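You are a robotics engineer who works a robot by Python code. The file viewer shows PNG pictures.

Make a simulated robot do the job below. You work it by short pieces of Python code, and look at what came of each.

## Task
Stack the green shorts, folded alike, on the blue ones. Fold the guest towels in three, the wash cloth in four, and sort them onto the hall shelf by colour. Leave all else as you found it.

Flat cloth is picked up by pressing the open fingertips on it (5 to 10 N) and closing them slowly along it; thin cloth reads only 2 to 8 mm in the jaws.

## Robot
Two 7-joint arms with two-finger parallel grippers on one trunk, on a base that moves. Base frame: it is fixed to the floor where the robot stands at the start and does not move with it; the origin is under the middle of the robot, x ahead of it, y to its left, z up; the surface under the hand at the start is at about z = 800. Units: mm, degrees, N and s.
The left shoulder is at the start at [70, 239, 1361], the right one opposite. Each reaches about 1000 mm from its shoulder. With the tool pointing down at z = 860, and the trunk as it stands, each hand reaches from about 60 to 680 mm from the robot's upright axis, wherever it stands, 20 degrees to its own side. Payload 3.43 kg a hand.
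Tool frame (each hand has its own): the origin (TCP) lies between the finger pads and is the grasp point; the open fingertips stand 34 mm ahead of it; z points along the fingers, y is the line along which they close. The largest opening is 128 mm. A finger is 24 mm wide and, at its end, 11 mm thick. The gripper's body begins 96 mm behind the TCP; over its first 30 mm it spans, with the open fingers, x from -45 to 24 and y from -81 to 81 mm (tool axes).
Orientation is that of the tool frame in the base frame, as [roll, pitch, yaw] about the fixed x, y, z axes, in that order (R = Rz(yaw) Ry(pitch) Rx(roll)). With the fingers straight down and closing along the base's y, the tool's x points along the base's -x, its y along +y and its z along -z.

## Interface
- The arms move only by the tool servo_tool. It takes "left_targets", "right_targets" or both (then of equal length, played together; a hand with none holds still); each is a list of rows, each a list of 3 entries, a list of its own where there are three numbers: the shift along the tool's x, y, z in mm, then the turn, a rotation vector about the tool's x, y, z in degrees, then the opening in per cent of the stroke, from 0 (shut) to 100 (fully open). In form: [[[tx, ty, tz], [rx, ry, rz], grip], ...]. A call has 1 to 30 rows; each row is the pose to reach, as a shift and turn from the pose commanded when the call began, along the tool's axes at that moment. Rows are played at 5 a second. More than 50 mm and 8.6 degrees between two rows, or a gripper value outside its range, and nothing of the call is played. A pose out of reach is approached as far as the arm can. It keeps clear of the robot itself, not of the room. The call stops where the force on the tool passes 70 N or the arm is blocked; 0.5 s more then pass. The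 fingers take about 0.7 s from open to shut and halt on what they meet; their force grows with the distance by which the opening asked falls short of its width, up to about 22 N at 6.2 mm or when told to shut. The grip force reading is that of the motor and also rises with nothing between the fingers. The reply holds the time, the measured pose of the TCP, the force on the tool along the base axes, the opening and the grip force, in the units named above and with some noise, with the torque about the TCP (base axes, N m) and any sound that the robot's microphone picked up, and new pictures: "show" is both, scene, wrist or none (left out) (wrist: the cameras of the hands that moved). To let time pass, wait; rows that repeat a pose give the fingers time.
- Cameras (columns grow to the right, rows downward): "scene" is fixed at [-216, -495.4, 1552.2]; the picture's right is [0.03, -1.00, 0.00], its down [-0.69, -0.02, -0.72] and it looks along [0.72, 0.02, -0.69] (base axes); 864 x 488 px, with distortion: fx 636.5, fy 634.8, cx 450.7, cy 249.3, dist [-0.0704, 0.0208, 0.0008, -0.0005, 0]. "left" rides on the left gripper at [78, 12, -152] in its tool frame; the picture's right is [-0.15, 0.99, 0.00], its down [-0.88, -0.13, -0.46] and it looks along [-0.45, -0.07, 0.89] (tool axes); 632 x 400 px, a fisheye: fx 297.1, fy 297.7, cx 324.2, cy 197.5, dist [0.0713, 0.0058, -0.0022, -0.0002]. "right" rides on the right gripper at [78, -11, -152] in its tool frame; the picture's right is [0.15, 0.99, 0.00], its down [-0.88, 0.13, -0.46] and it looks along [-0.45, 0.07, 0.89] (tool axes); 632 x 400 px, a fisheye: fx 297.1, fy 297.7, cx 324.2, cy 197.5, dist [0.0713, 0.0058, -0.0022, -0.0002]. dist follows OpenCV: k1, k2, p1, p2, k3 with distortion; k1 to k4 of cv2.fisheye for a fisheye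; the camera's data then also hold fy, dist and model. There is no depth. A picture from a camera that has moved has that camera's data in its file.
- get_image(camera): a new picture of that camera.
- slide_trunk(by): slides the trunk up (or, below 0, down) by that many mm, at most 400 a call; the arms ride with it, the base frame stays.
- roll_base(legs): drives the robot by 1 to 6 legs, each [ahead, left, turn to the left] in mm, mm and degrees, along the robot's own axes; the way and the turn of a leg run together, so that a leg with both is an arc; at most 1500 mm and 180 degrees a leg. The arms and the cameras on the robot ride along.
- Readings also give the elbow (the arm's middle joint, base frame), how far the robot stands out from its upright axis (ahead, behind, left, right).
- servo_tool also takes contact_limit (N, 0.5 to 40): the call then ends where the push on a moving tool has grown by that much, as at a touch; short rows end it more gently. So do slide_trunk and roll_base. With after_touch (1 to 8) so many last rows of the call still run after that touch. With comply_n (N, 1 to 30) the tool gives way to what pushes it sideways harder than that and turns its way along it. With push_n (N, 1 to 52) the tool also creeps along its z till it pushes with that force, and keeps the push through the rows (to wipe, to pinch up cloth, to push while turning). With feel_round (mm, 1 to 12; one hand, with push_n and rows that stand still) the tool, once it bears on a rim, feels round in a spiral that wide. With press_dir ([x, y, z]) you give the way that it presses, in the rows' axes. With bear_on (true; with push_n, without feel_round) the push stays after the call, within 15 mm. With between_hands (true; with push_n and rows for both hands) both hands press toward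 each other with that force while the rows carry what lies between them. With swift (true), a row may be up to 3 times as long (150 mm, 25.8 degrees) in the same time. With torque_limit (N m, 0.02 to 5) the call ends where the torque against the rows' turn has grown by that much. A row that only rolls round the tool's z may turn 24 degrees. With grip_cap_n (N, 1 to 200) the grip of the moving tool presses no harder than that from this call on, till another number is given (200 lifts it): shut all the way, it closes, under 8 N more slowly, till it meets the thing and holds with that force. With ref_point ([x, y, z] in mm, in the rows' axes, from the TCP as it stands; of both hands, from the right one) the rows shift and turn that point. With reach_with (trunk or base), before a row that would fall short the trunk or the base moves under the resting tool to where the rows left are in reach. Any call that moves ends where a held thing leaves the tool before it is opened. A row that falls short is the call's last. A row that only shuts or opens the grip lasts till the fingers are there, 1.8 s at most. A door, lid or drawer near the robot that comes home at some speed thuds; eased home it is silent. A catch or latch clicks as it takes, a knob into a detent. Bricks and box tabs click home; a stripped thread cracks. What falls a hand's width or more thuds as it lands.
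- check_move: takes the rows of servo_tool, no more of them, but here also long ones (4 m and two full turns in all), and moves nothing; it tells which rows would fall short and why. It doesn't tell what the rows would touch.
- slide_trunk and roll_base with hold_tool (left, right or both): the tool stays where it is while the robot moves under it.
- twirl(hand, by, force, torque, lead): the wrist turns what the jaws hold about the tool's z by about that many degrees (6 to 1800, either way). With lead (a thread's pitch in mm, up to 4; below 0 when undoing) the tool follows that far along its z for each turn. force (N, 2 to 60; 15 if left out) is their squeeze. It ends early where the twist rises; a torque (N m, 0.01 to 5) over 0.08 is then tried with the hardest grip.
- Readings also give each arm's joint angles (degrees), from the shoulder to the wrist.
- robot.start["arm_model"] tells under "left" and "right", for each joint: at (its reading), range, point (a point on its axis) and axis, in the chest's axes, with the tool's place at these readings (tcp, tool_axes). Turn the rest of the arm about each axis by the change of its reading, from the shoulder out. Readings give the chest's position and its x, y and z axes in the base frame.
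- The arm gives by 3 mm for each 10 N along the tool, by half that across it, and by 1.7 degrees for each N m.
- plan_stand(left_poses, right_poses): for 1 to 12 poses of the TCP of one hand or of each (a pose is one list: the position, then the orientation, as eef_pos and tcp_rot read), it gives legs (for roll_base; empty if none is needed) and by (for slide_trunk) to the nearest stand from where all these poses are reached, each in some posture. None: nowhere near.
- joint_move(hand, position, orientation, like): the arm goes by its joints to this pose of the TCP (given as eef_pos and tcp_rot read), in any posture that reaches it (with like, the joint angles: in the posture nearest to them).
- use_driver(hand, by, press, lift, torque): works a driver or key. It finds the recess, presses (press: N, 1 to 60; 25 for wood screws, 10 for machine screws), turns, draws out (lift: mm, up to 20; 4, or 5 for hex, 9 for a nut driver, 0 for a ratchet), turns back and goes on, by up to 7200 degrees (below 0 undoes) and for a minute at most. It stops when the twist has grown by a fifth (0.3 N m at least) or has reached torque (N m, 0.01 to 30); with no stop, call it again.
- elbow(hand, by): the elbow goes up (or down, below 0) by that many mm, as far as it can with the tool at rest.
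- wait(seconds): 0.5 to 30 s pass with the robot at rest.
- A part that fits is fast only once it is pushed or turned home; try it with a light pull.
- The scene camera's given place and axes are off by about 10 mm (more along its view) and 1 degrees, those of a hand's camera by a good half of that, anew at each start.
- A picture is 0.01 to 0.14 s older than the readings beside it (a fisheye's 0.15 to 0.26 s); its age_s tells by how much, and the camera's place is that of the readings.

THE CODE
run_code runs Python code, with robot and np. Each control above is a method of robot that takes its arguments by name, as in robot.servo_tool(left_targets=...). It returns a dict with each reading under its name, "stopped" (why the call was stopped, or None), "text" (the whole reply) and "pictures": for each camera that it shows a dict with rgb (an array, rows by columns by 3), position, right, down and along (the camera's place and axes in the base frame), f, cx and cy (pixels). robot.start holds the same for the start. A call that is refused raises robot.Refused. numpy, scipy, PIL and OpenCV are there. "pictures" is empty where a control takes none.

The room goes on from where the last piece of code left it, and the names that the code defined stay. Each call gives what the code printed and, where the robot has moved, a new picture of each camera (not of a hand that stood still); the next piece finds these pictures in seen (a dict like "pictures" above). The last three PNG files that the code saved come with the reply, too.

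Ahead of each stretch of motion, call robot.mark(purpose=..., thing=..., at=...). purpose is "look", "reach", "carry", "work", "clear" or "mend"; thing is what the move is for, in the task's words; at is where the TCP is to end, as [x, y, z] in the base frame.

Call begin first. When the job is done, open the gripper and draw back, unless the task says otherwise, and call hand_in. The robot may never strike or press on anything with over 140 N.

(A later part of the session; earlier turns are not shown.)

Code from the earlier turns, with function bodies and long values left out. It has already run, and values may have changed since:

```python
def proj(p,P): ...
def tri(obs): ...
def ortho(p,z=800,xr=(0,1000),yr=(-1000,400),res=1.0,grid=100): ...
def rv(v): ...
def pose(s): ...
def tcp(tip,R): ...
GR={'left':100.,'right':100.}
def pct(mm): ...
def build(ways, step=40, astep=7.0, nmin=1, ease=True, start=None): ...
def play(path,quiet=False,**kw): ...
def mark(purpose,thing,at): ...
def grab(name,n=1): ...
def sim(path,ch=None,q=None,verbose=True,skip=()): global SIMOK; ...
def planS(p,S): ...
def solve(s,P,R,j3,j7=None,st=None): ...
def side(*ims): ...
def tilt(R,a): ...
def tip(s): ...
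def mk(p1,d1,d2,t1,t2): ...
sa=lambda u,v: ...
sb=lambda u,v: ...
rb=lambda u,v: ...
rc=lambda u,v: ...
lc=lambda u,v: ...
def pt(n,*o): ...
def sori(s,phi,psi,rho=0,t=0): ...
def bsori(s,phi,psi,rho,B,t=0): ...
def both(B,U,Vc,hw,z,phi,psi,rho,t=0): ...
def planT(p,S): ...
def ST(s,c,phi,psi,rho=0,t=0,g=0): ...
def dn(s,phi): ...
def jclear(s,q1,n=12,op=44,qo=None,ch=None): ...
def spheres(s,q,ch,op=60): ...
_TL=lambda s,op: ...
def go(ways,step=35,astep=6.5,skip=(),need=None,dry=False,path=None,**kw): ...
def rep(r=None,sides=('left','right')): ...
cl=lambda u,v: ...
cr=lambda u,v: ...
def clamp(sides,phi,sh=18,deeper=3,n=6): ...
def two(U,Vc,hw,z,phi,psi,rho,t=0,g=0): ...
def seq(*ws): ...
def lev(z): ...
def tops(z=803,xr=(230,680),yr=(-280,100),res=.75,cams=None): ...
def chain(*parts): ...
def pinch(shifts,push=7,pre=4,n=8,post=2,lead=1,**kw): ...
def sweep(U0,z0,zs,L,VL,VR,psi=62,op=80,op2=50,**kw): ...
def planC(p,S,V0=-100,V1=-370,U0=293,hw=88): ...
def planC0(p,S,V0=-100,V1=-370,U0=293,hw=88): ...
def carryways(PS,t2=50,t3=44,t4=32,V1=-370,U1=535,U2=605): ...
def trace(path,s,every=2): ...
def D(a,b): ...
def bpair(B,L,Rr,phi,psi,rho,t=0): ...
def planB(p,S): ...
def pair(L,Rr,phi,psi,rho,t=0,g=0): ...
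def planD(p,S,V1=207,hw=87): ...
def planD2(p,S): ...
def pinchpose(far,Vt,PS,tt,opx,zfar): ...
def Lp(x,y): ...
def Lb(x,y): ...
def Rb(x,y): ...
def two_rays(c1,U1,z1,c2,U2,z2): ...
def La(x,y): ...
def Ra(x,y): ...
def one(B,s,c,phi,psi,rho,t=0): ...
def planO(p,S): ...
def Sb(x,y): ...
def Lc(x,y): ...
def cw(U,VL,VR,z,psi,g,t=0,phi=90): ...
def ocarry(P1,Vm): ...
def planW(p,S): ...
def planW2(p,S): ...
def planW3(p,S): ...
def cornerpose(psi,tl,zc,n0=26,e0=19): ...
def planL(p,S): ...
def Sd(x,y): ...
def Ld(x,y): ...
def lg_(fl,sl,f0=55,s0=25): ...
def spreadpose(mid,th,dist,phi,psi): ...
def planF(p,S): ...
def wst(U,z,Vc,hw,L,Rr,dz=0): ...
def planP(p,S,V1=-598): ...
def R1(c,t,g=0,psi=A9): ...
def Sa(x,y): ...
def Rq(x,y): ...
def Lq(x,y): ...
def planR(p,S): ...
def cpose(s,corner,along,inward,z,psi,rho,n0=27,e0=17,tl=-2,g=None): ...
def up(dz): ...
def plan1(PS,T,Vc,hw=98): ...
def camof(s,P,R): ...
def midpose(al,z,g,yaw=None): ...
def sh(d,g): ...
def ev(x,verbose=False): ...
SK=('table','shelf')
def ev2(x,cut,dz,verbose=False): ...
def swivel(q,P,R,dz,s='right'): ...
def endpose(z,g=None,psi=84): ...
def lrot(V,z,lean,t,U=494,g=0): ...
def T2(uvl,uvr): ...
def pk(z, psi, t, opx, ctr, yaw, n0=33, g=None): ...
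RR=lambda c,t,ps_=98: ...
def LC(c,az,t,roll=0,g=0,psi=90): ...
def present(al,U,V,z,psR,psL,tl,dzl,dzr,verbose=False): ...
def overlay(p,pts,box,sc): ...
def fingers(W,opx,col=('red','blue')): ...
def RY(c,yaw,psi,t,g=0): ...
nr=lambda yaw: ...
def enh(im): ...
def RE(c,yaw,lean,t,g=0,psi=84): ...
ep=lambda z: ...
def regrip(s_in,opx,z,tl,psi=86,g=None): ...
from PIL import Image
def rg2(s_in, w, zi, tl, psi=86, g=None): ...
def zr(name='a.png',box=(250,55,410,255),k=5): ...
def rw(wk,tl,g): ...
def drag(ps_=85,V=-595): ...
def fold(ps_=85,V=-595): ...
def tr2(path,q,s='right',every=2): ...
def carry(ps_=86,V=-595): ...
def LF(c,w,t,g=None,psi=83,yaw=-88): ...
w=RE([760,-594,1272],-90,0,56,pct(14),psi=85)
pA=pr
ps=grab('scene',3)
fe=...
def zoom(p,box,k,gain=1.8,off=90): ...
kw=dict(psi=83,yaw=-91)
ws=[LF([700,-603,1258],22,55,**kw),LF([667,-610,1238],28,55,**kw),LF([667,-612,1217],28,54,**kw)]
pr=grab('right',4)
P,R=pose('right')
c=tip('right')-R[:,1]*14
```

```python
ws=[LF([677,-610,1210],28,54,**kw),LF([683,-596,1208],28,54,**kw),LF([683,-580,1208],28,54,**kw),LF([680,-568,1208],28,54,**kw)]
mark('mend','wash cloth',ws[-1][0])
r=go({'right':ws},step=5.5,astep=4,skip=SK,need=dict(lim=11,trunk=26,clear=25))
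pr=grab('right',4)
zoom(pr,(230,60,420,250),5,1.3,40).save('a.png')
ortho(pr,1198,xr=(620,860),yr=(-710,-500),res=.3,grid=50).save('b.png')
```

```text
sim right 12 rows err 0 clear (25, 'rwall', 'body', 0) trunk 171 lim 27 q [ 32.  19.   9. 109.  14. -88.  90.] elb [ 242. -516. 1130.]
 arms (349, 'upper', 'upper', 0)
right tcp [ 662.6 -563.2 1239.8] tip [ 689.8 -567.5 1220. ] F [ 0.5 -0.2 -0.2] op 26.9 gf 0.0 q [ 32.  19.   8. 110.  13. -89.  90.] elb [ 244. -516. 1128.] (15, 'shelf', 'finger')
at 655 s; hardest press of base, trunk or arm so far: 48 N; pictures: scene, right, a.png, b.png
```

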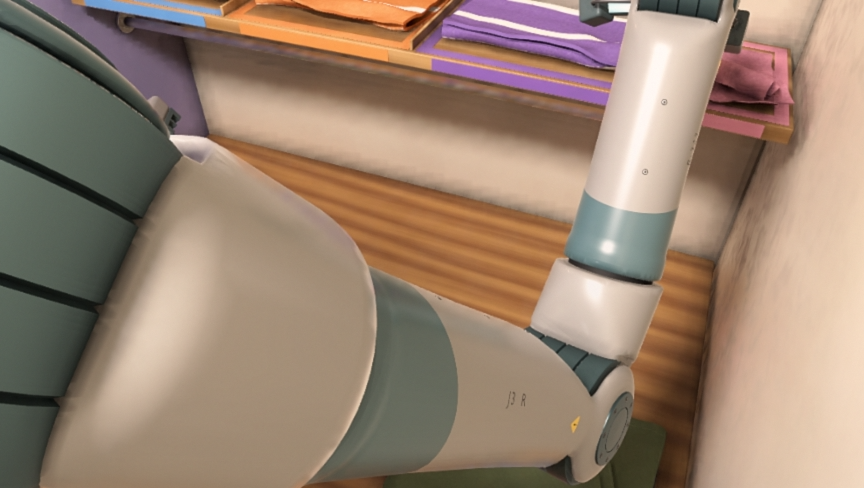

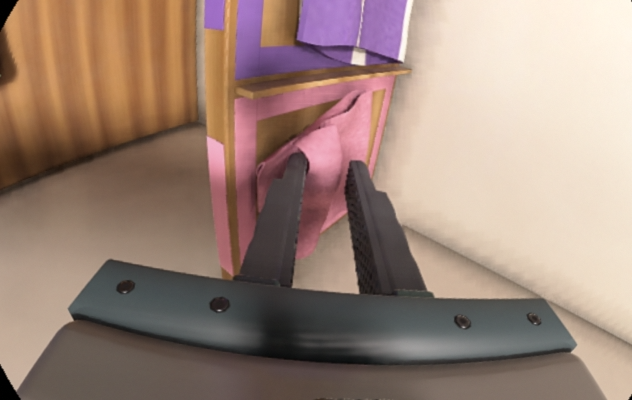

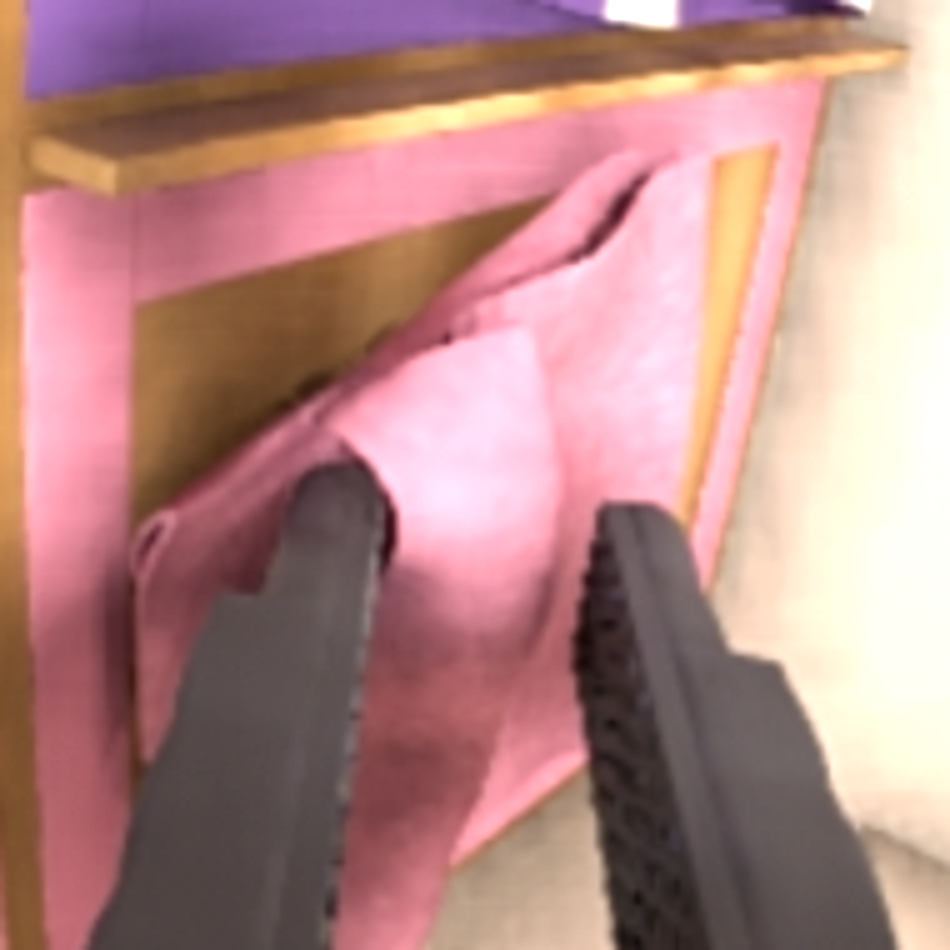

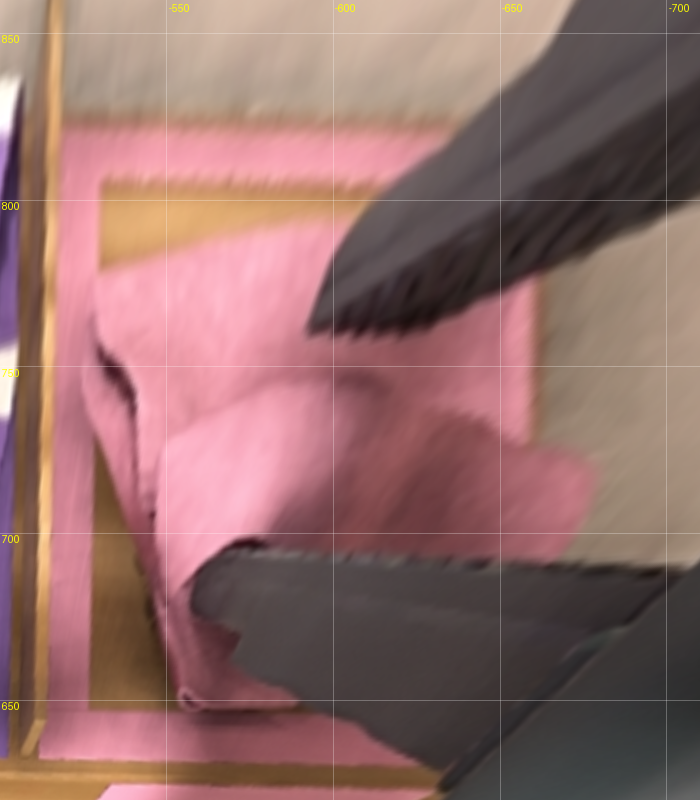

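```python
rows=[LF([685,-568,1208],28,54,**kw),LF([690,-568,1207],27,54,pct(25),**kw),LF([693,-568,1207],22,54,pct(19),**kw),LF([693,-568,1207],16,54,pct(13),**kw),LF([693,-568,1207],10,54,pct(7),**kw),LF([693,-568,1207],4,54,pct(1),**kw),LF([693,-568,1207],3,54,0,**kw),LF([693,-568,1207],3,54,0,**kw)]
mark('mend','wash cloth',rows[-1][0])
r=go(None,path={'right':rows},skip=SK,need=dict(lim=11,trunk=26,clear=25))
pr=grab('right',4); ps=grab('scene',2)
zoom(pr,(230,60,420,250),5,1.3,40).save('a.png')
zoom(ps,(690,30,810,140),8,1.8,20).save('b.png')
```

```text
sim right 8 rows err 0 clear (70, 'rwall', 'body', 0) trunk 169 lim 27 q [ 31.  19.   9. 108.  14. -86.  89.] elb [ 240. -511. 1126.]
 arms (349, 'upper', 'upper', 0)
right tcp [ 666.5 -563.7 1229.5] tip [ 693.7 -567.6 1209.6] F [ 0.  -0.1  1.1] op 4.0 gf 2.0 q [ 31.  19.   9. 109.  14. -87.  89.] elb [ 239. -513. 1123.] (14, 'shelf', 'finger')
at 662 s; hardest press of base, trunk or arm so far: 48 N; pictures: scene, right, a.png, b.png
```

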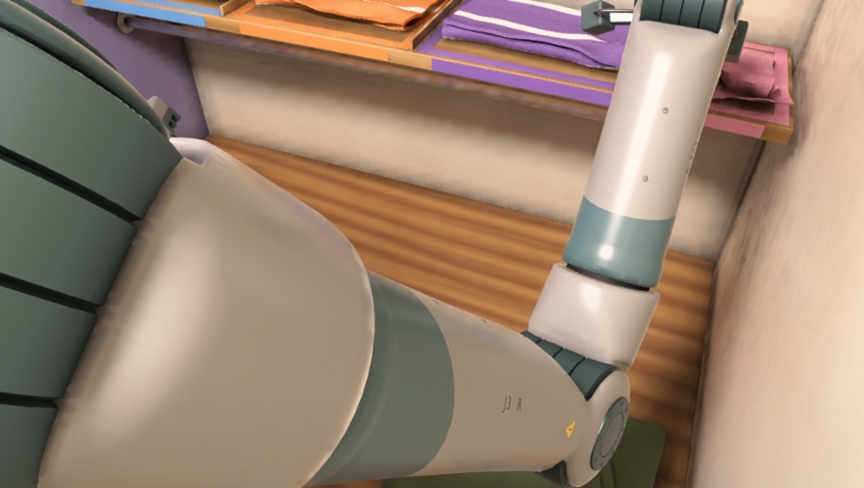

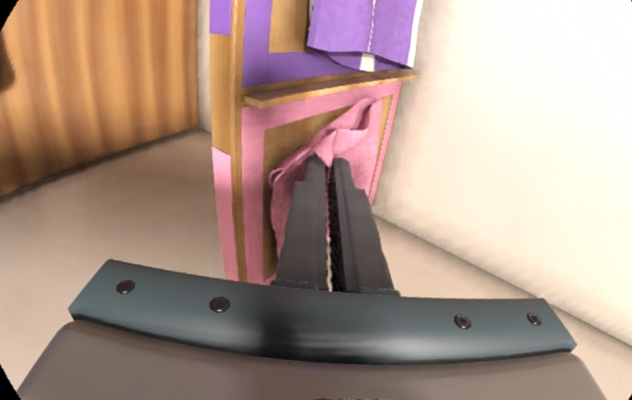

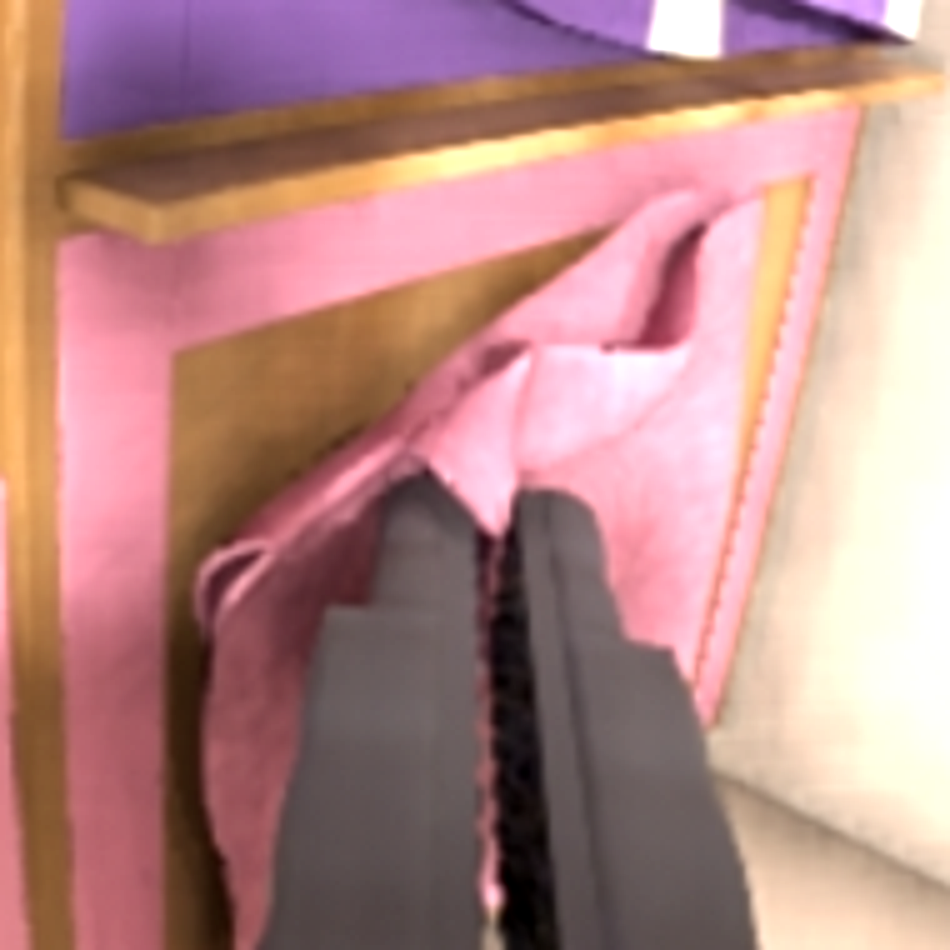

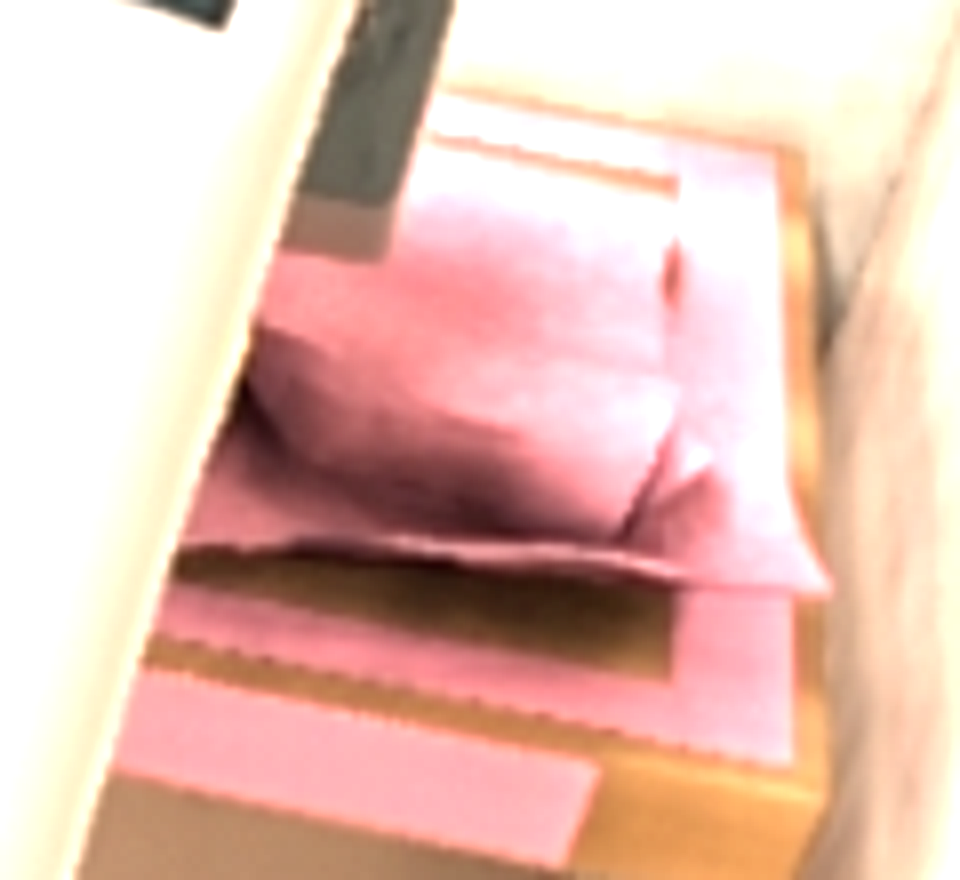

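```python
ws=[LF([686,-568,1212],3,54,0,**kw),LF([674,-570,1213],3,54,0,**kw),LF([663,-572,1211],3,54,0,**kw)]
mark('mend','wash cloth',ws[-1][0])
r=go({'right':ws},step=5,astep=4,skip=SK,need=dict(lim=11,trunk=26,clear=25))
pr=grab('right',4); ps=grab('scene',2)
zoom(pr,(230,60,420,250),5,1.3,40).save('a.png')
zoom(ps,(690,30,810,140),8,1.3,20).save('b.png')
```

```text
sim right 8 rows err 0 clear (66, 'rwall', 'body', 7) trunk 168 lim 26 q [ 29.  20.  11. 113.  15. -89.  90.] elb [ 223. -518. 1118.]
 arms (349, 'upper', 'upper', 0)
right tcp [ 634.5 -569.  1231.3] tip [ 661.8 -573.3 1211.5] F [-0.9 -0.8 -0.3] op 3.9 gf 2.8 q [ 28.  20.  10. 114.  15. -90.  91.] elb [ 219. -523. 1115.] (16, 'shelf', 'finger')
at 664 s; hardest press of base, trunk or arm so far: 48 N; pictures: scene, right, a.png, b.png
```

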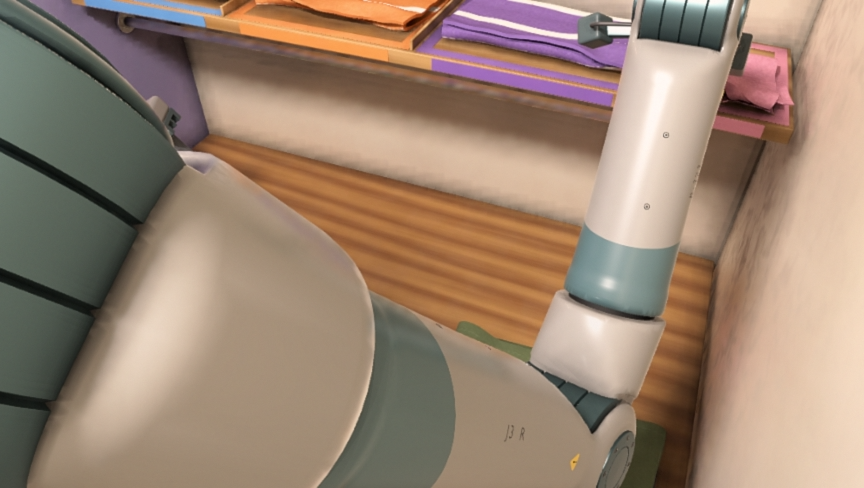

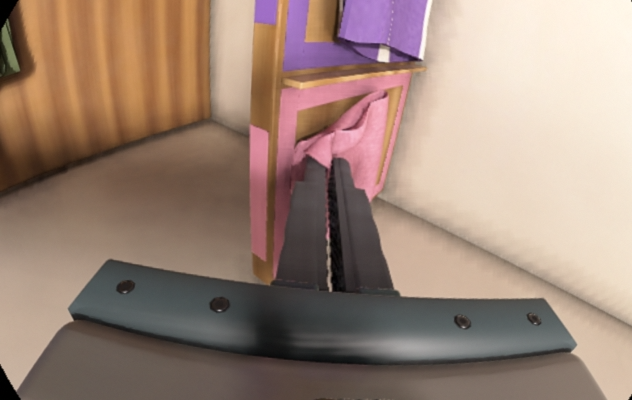

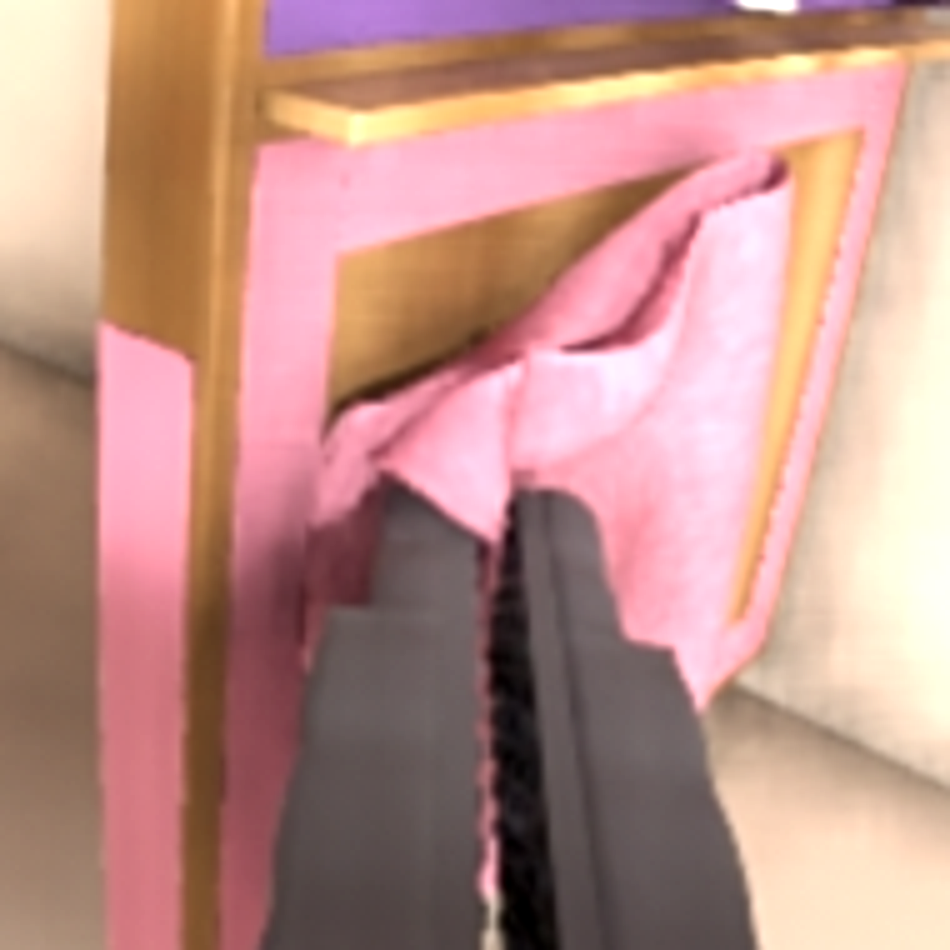

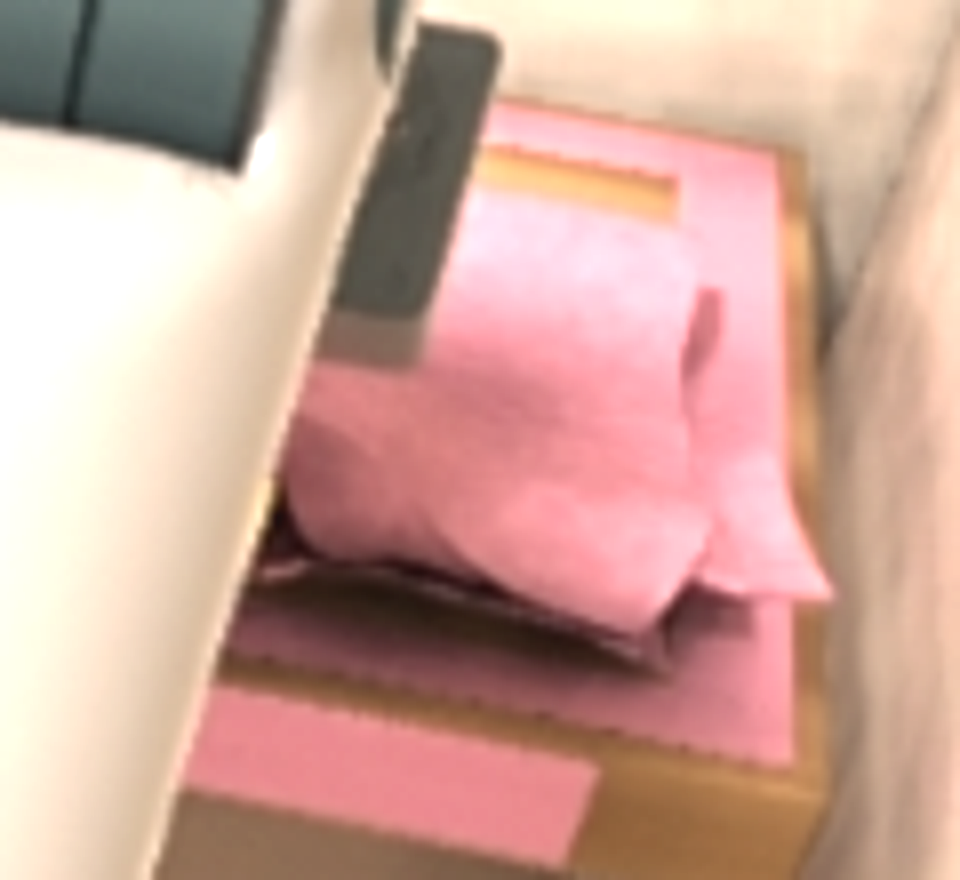

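```python
rows=[LF([662,-571,1208],3,54,0,**kw),LF([662,-570,1207],5,54,pct(10),**kw),LF([660,-570,1207],13,54,pct(18),**kw),LF([654,-570,1207],21,54,pct(26),**kw),LF([645,-570,1207],28,54,pct(32),**kw),LF([634,-570,1209],34,55,pct(38),**kw),LF([622,-569,1216],42,56,pct(46),**kw),LF([611,-567,1230],52,57,pct(56),**kw),LF([603,-564,1246],62,58,pct(66),**kw),LF([598,-561,1258],70,59,pct(72),**kw),LF([596,-560,1263],74,59.5,pct(74),**kw)]
mark('clear','wash cloth',rows[-1][0])
r=go(None,path={'right':rows},skip=SK,need=dict(lim=11,trunk=26,clear=25))
pr=grab('right',4); ps=grab('scene',2)
zoom(pr,(240,50,400,220),6,1.3,40).save('a.png')
ortho(pr,1200,xr=(600,860),yr=(-710,-500),res=.3,grid=50).save('b.png')
```

```text
sim right 11 rows err 0 clear (67, 'rwall', 'body', 0) trunk 168 lim 16 q [ 30.  21.  13. 126.  18. -99.  93.] elb [ 231. -532. 1130.]
 arms (349, 'upper', 'upper', 0)
right tcp [ 586.1 -556.2 1313.7] tip [ 615.  -560.3 1296.4] F [ 0.4 -0.1  0.5] op 74.0 gf 0.1 q [  31.   21.   12.  127.   18. -101.   93.] elb [ 232. -532. 1129.] (73, 'rwall', 'elbow')
at 667 s; hardest press of base, trunk or arm so far: 48 N; pictures: scene, right, a.png, b.png
```

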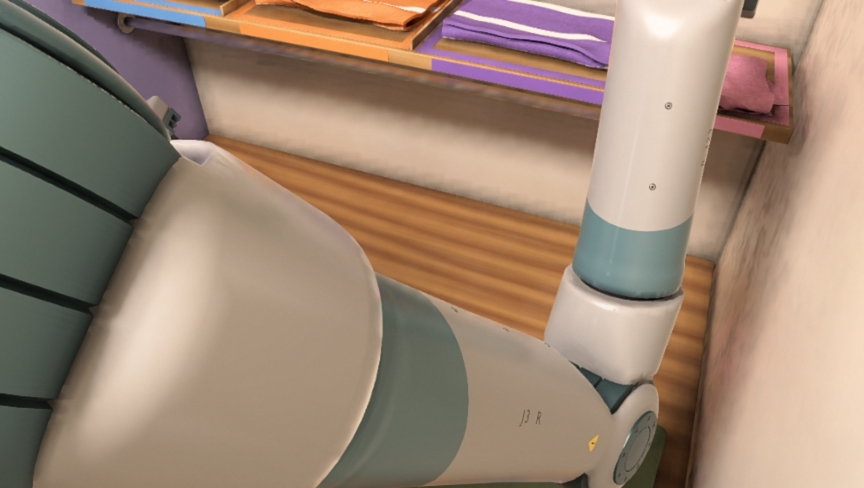

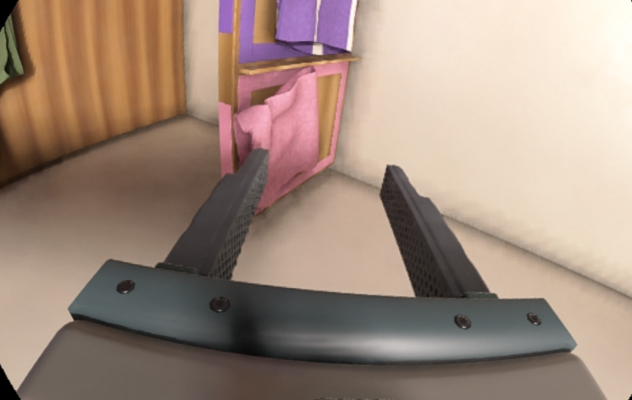

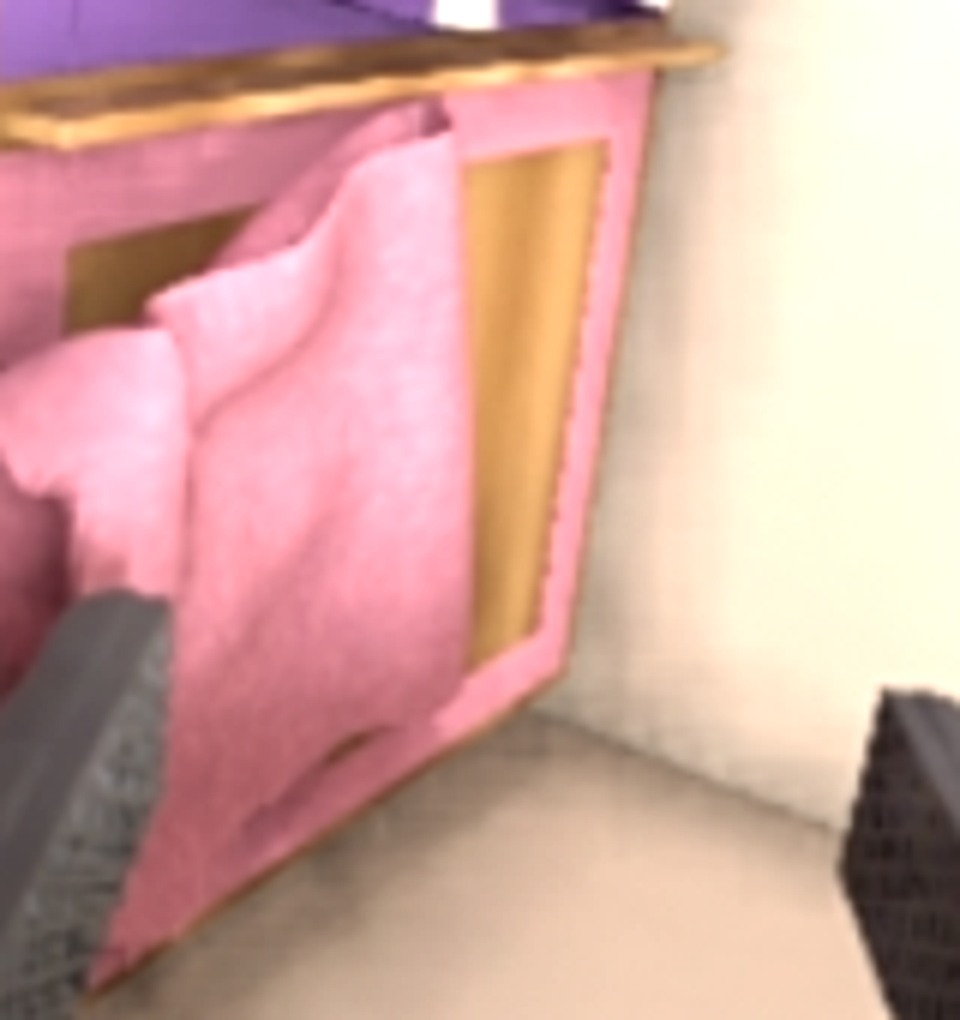

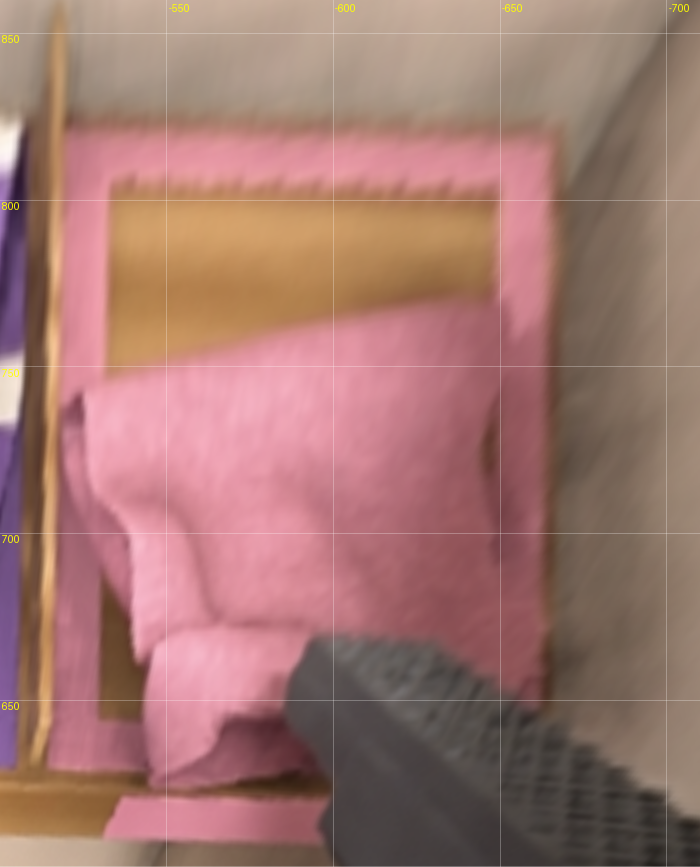

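```python
pC=pr
zoom(pr,(210,55,350,225),6,1.2,40).save('a.png')
zoom(ps,(700,30,810,140),8,1.5,20).save('b.png')
ortho(pr,1189,xr=(600,860),yr=(-710,-500),res=.3,grid=50).save('c.png')
```

```text
at 667 s; hardest press of base, trunk or arm so far: 48 N; pictures: a.png, b.png, c.png
```

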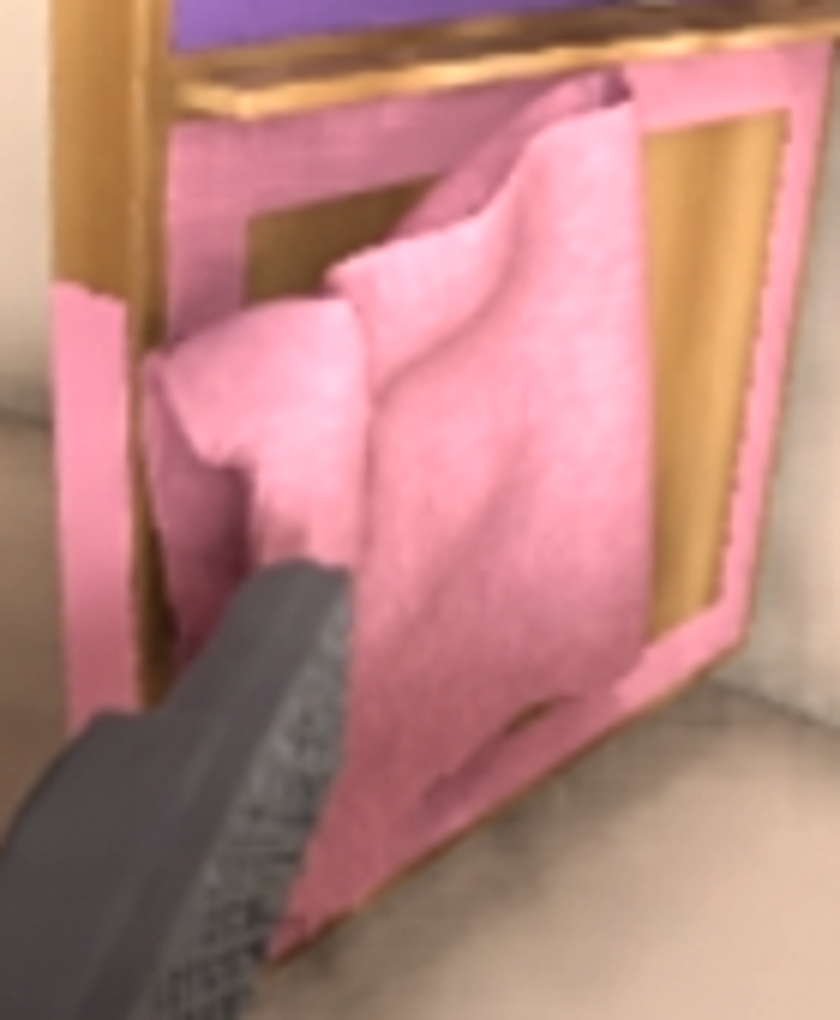

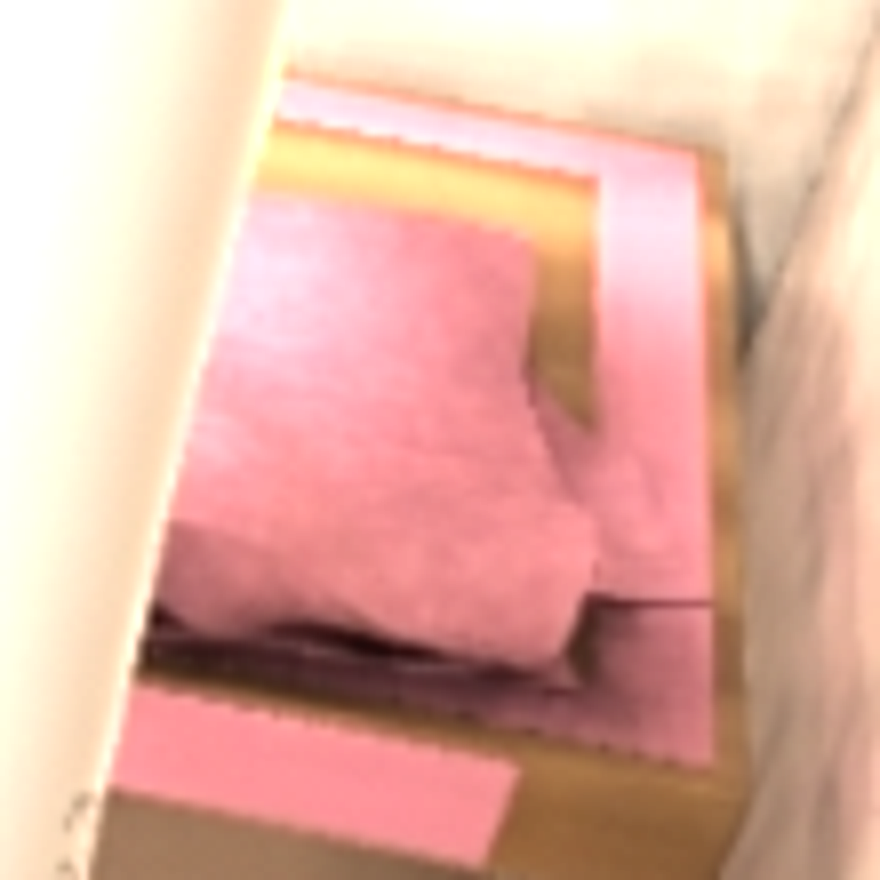

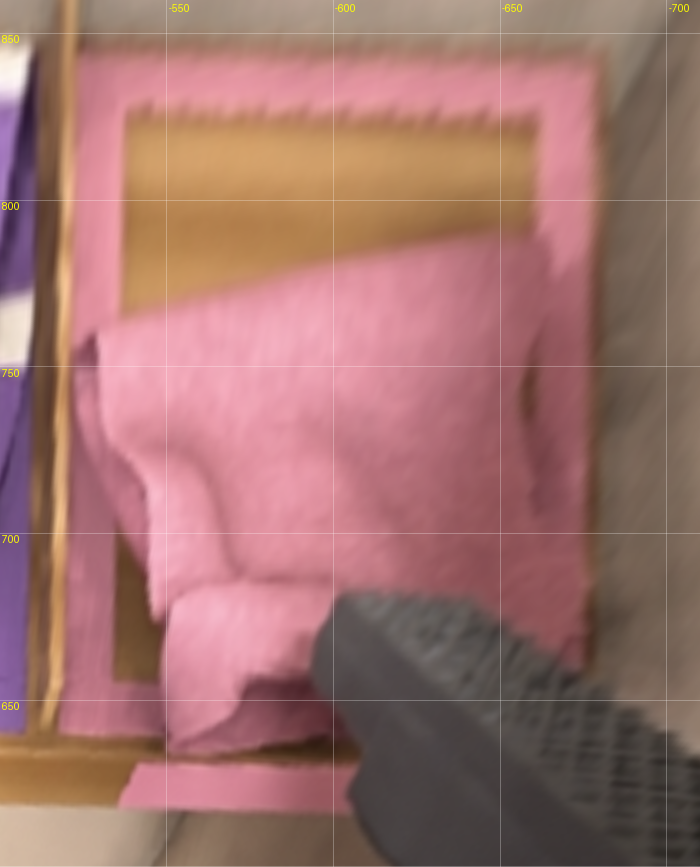

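```python
k2=dict(psi=87,yaw=-86)
ws=[LF([670,-570,1258],36,53,psi=85,yaw=-89),LF([735,-580,1238],6,44,**k2),LF([751,-582,1214],2,41,pct(2),**k2)]
mark('mend','wash cloth',ws[-1][0])
pa=build({'right':ws+[LF([752,-582,1192],2,41,**k2),LF([795,-584,1192],2,41,psi=87,yaw=-96)]},step=20,astep=4); sim(pa,skip=SK)
r=go({'right':ws},step=20,astep=4,skip=SK,need=dict(lim=11,trunk=26,clear=25))
pr=grab('right',4)
zoom(pr,(130,40,400,290),4,1.2,40).save('a.png')
ortho(pr,1197,xr=(600,860),yr=(-710,-500),res=.3,grid=50).save('b.png')
```

```text
sim right 13 rows err 0 clear (42, 'rwall', 'body', 11) trunk 178 lim 16 q [ 51.  19.   3.  74.  16. -86.  88.] elb [ 335. -513. 1224.]
 arms (349, 'upper', 'upper', 0)
 sim right 10 rows err 0 clear (44, 'rwall', 'body', 8) trunk 178 lim 16 q [ 46.  23.   2.  86.  19. -93.  82.] elb [ 312. -535. 1207.]
 arms (349, 'upper', 'upper', 0)
right tcp [ 729.9 -577.9 1238. ] tip [ 752.2 -579.6 1212.4] F [ 0.3 -0.6  0.6] op 0.0 gf 16.1 q [ 46.  23.   2.  88.  19. -94.  83.] elb [ 313. -538. 1205.] (21, 'shelf', 'finger')
at 670 s; hardest press of base, trunk or arm so far: 48 N; pictures: scene, right, a.png, b.png
```

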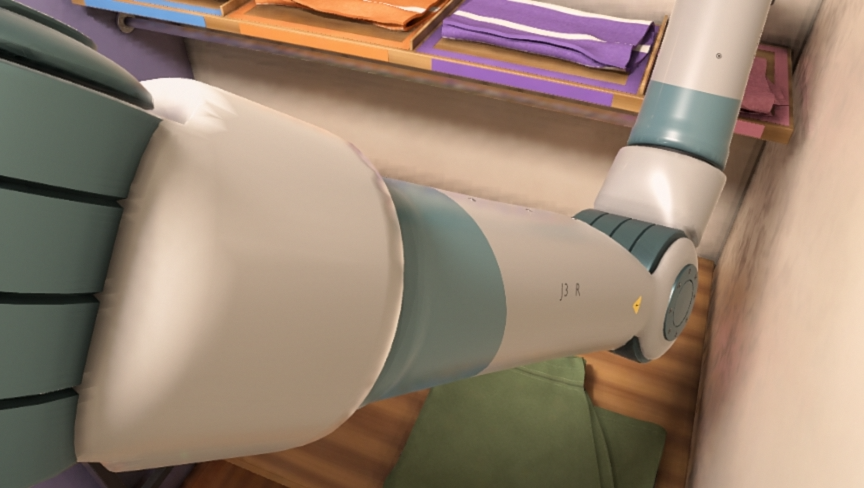

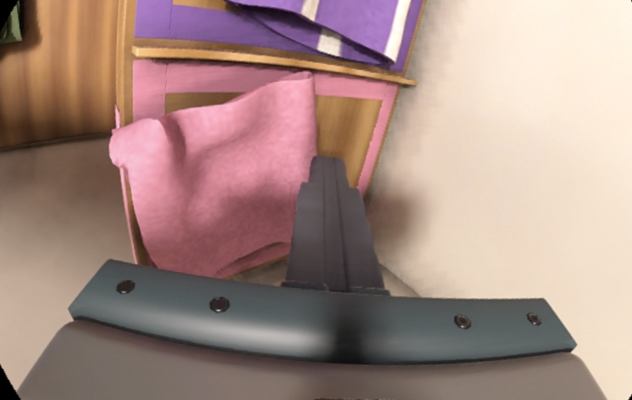

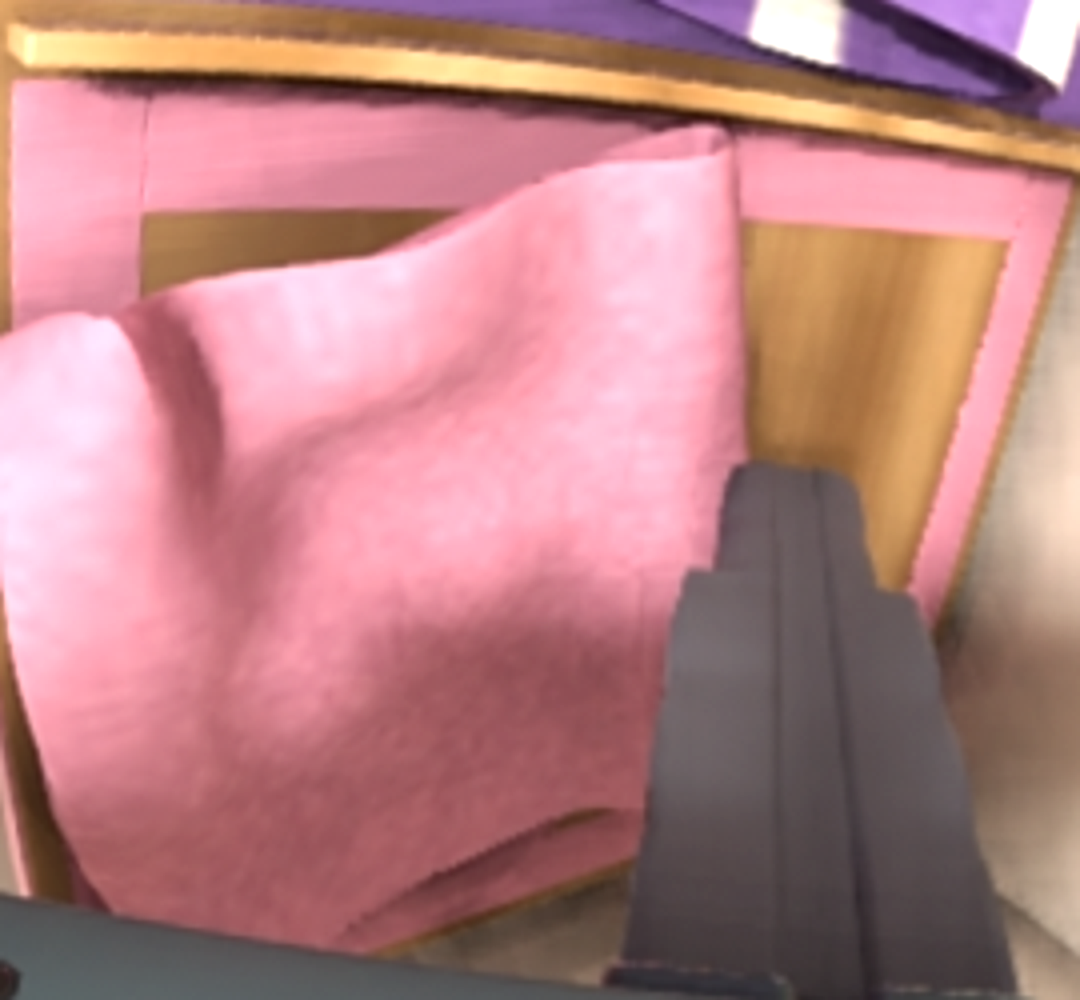

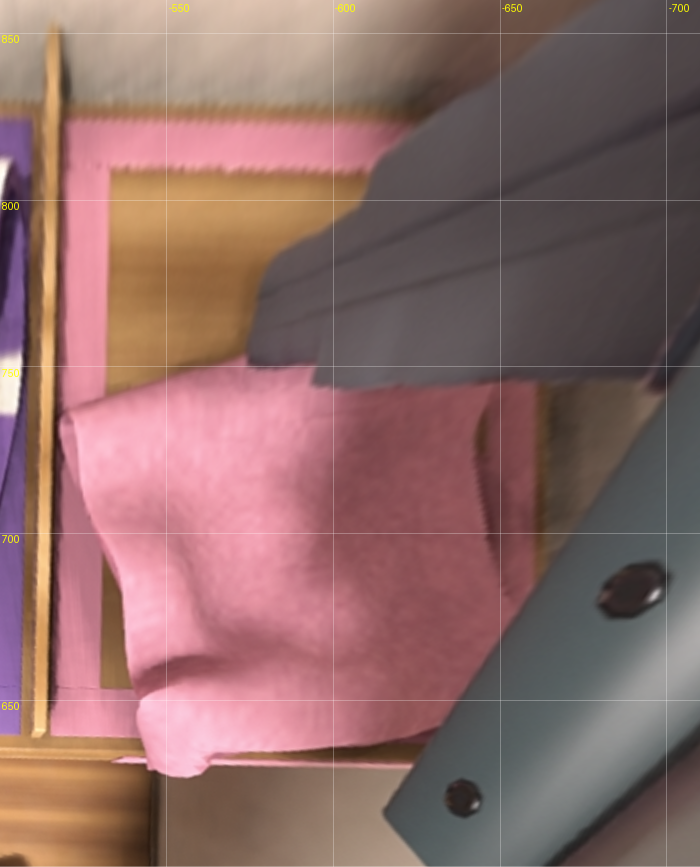

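```python
pD=pr; sD=grab('scene',3)
g0=GR['right']
ws=[LF([744,-582,1206],0,41,g0,**k2),LF([744,-582,1189],0,41,g0,**k2)]
mark('mend','wash cloth',LF([792,-584,1192],0,41,g0,**k2)[0])
r=go({'right':ws},step=4,astep=4,skip=SK,need=dict(lim=11,trunk=26,clear=25),contact_limit=2.5)
print(tip('right'))
P,R=pose('right'); t0=tip('right')
def slid(d,yaw):
    Rn=rv([0,0,yaw])@R; return (tcp(t0+np.array(d,float),Rn),Rn,g0)
rows=[slid([0,0,0],0),slid([3,0,0],-.6),slid([7,0,0],-1.5),slid([11,0,0],-2.4),slid([15,0,0],-3.2)]
r=play({'right':rows},push_n=3,press_dir=[round(float(x),3) for x in R.T@[0,0,-1.]])
pr=grab('right',3); ps=grab('scene',3)
side(ortho(pD,1195,xr=(600,860),yr=(-710,-500),res=.35,grid=50),ortho(pr,1195,xr=(600,860),yr=(-710,-500),res=.35,grid=50)).save('a.png')
side(zoom(sD,(725,30,810,140),7,1.8,20),zoom(ps,(725,30,810,140),7,1.8,20)).save('b.png')
```

```text
sim right 8 rows err 0 clear (43, 'rwall', 'body', 2) trunk 194 lim 22 q [ 43.  23.   3.  88.  19. -91.  83.] elb [ 299. -535. 1188.]
 arms (349, 'upper', 'upper', 0)
STOPPED stopped in row 6 (right hand): the force on the tool changed by as much as was asked; the commanded pose now lies on the row's line, as far along as the tool got
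right tcp [ 722.  -581.  1230.7] tip [ 744.5 -582.7 1205.2] F [-0.   0.3  2. ] op 0.0 gf 16.7 q [ 44.  23.   3.  89.  19. -93.  83.] elb [ 304. -538. 1194.] (11, 'shelf', 'finger')
stopped in row 6 (right hand): the force on the tool changed by as much as was asked; the commanded pose now lies on the row's line, as far along as the tool got
[ 744.48047785 -582.71339885 1205.23929651]
right tcp [ 737.1 -580.6 1227.8] tip [ 759.4 -583.5 1202.3] F [-0.4  0.2  0.7] op 0.0 gf 16.6 q [ 46.  22.   2.  86.  16. -92.  85.] elb [ 313. -529. 1196.] (10, 'shelf', 'finger')
at 673 s; hardest press of base, trunk or arm so far: 48 N; pictures: scene, right, a.png, b.png
```

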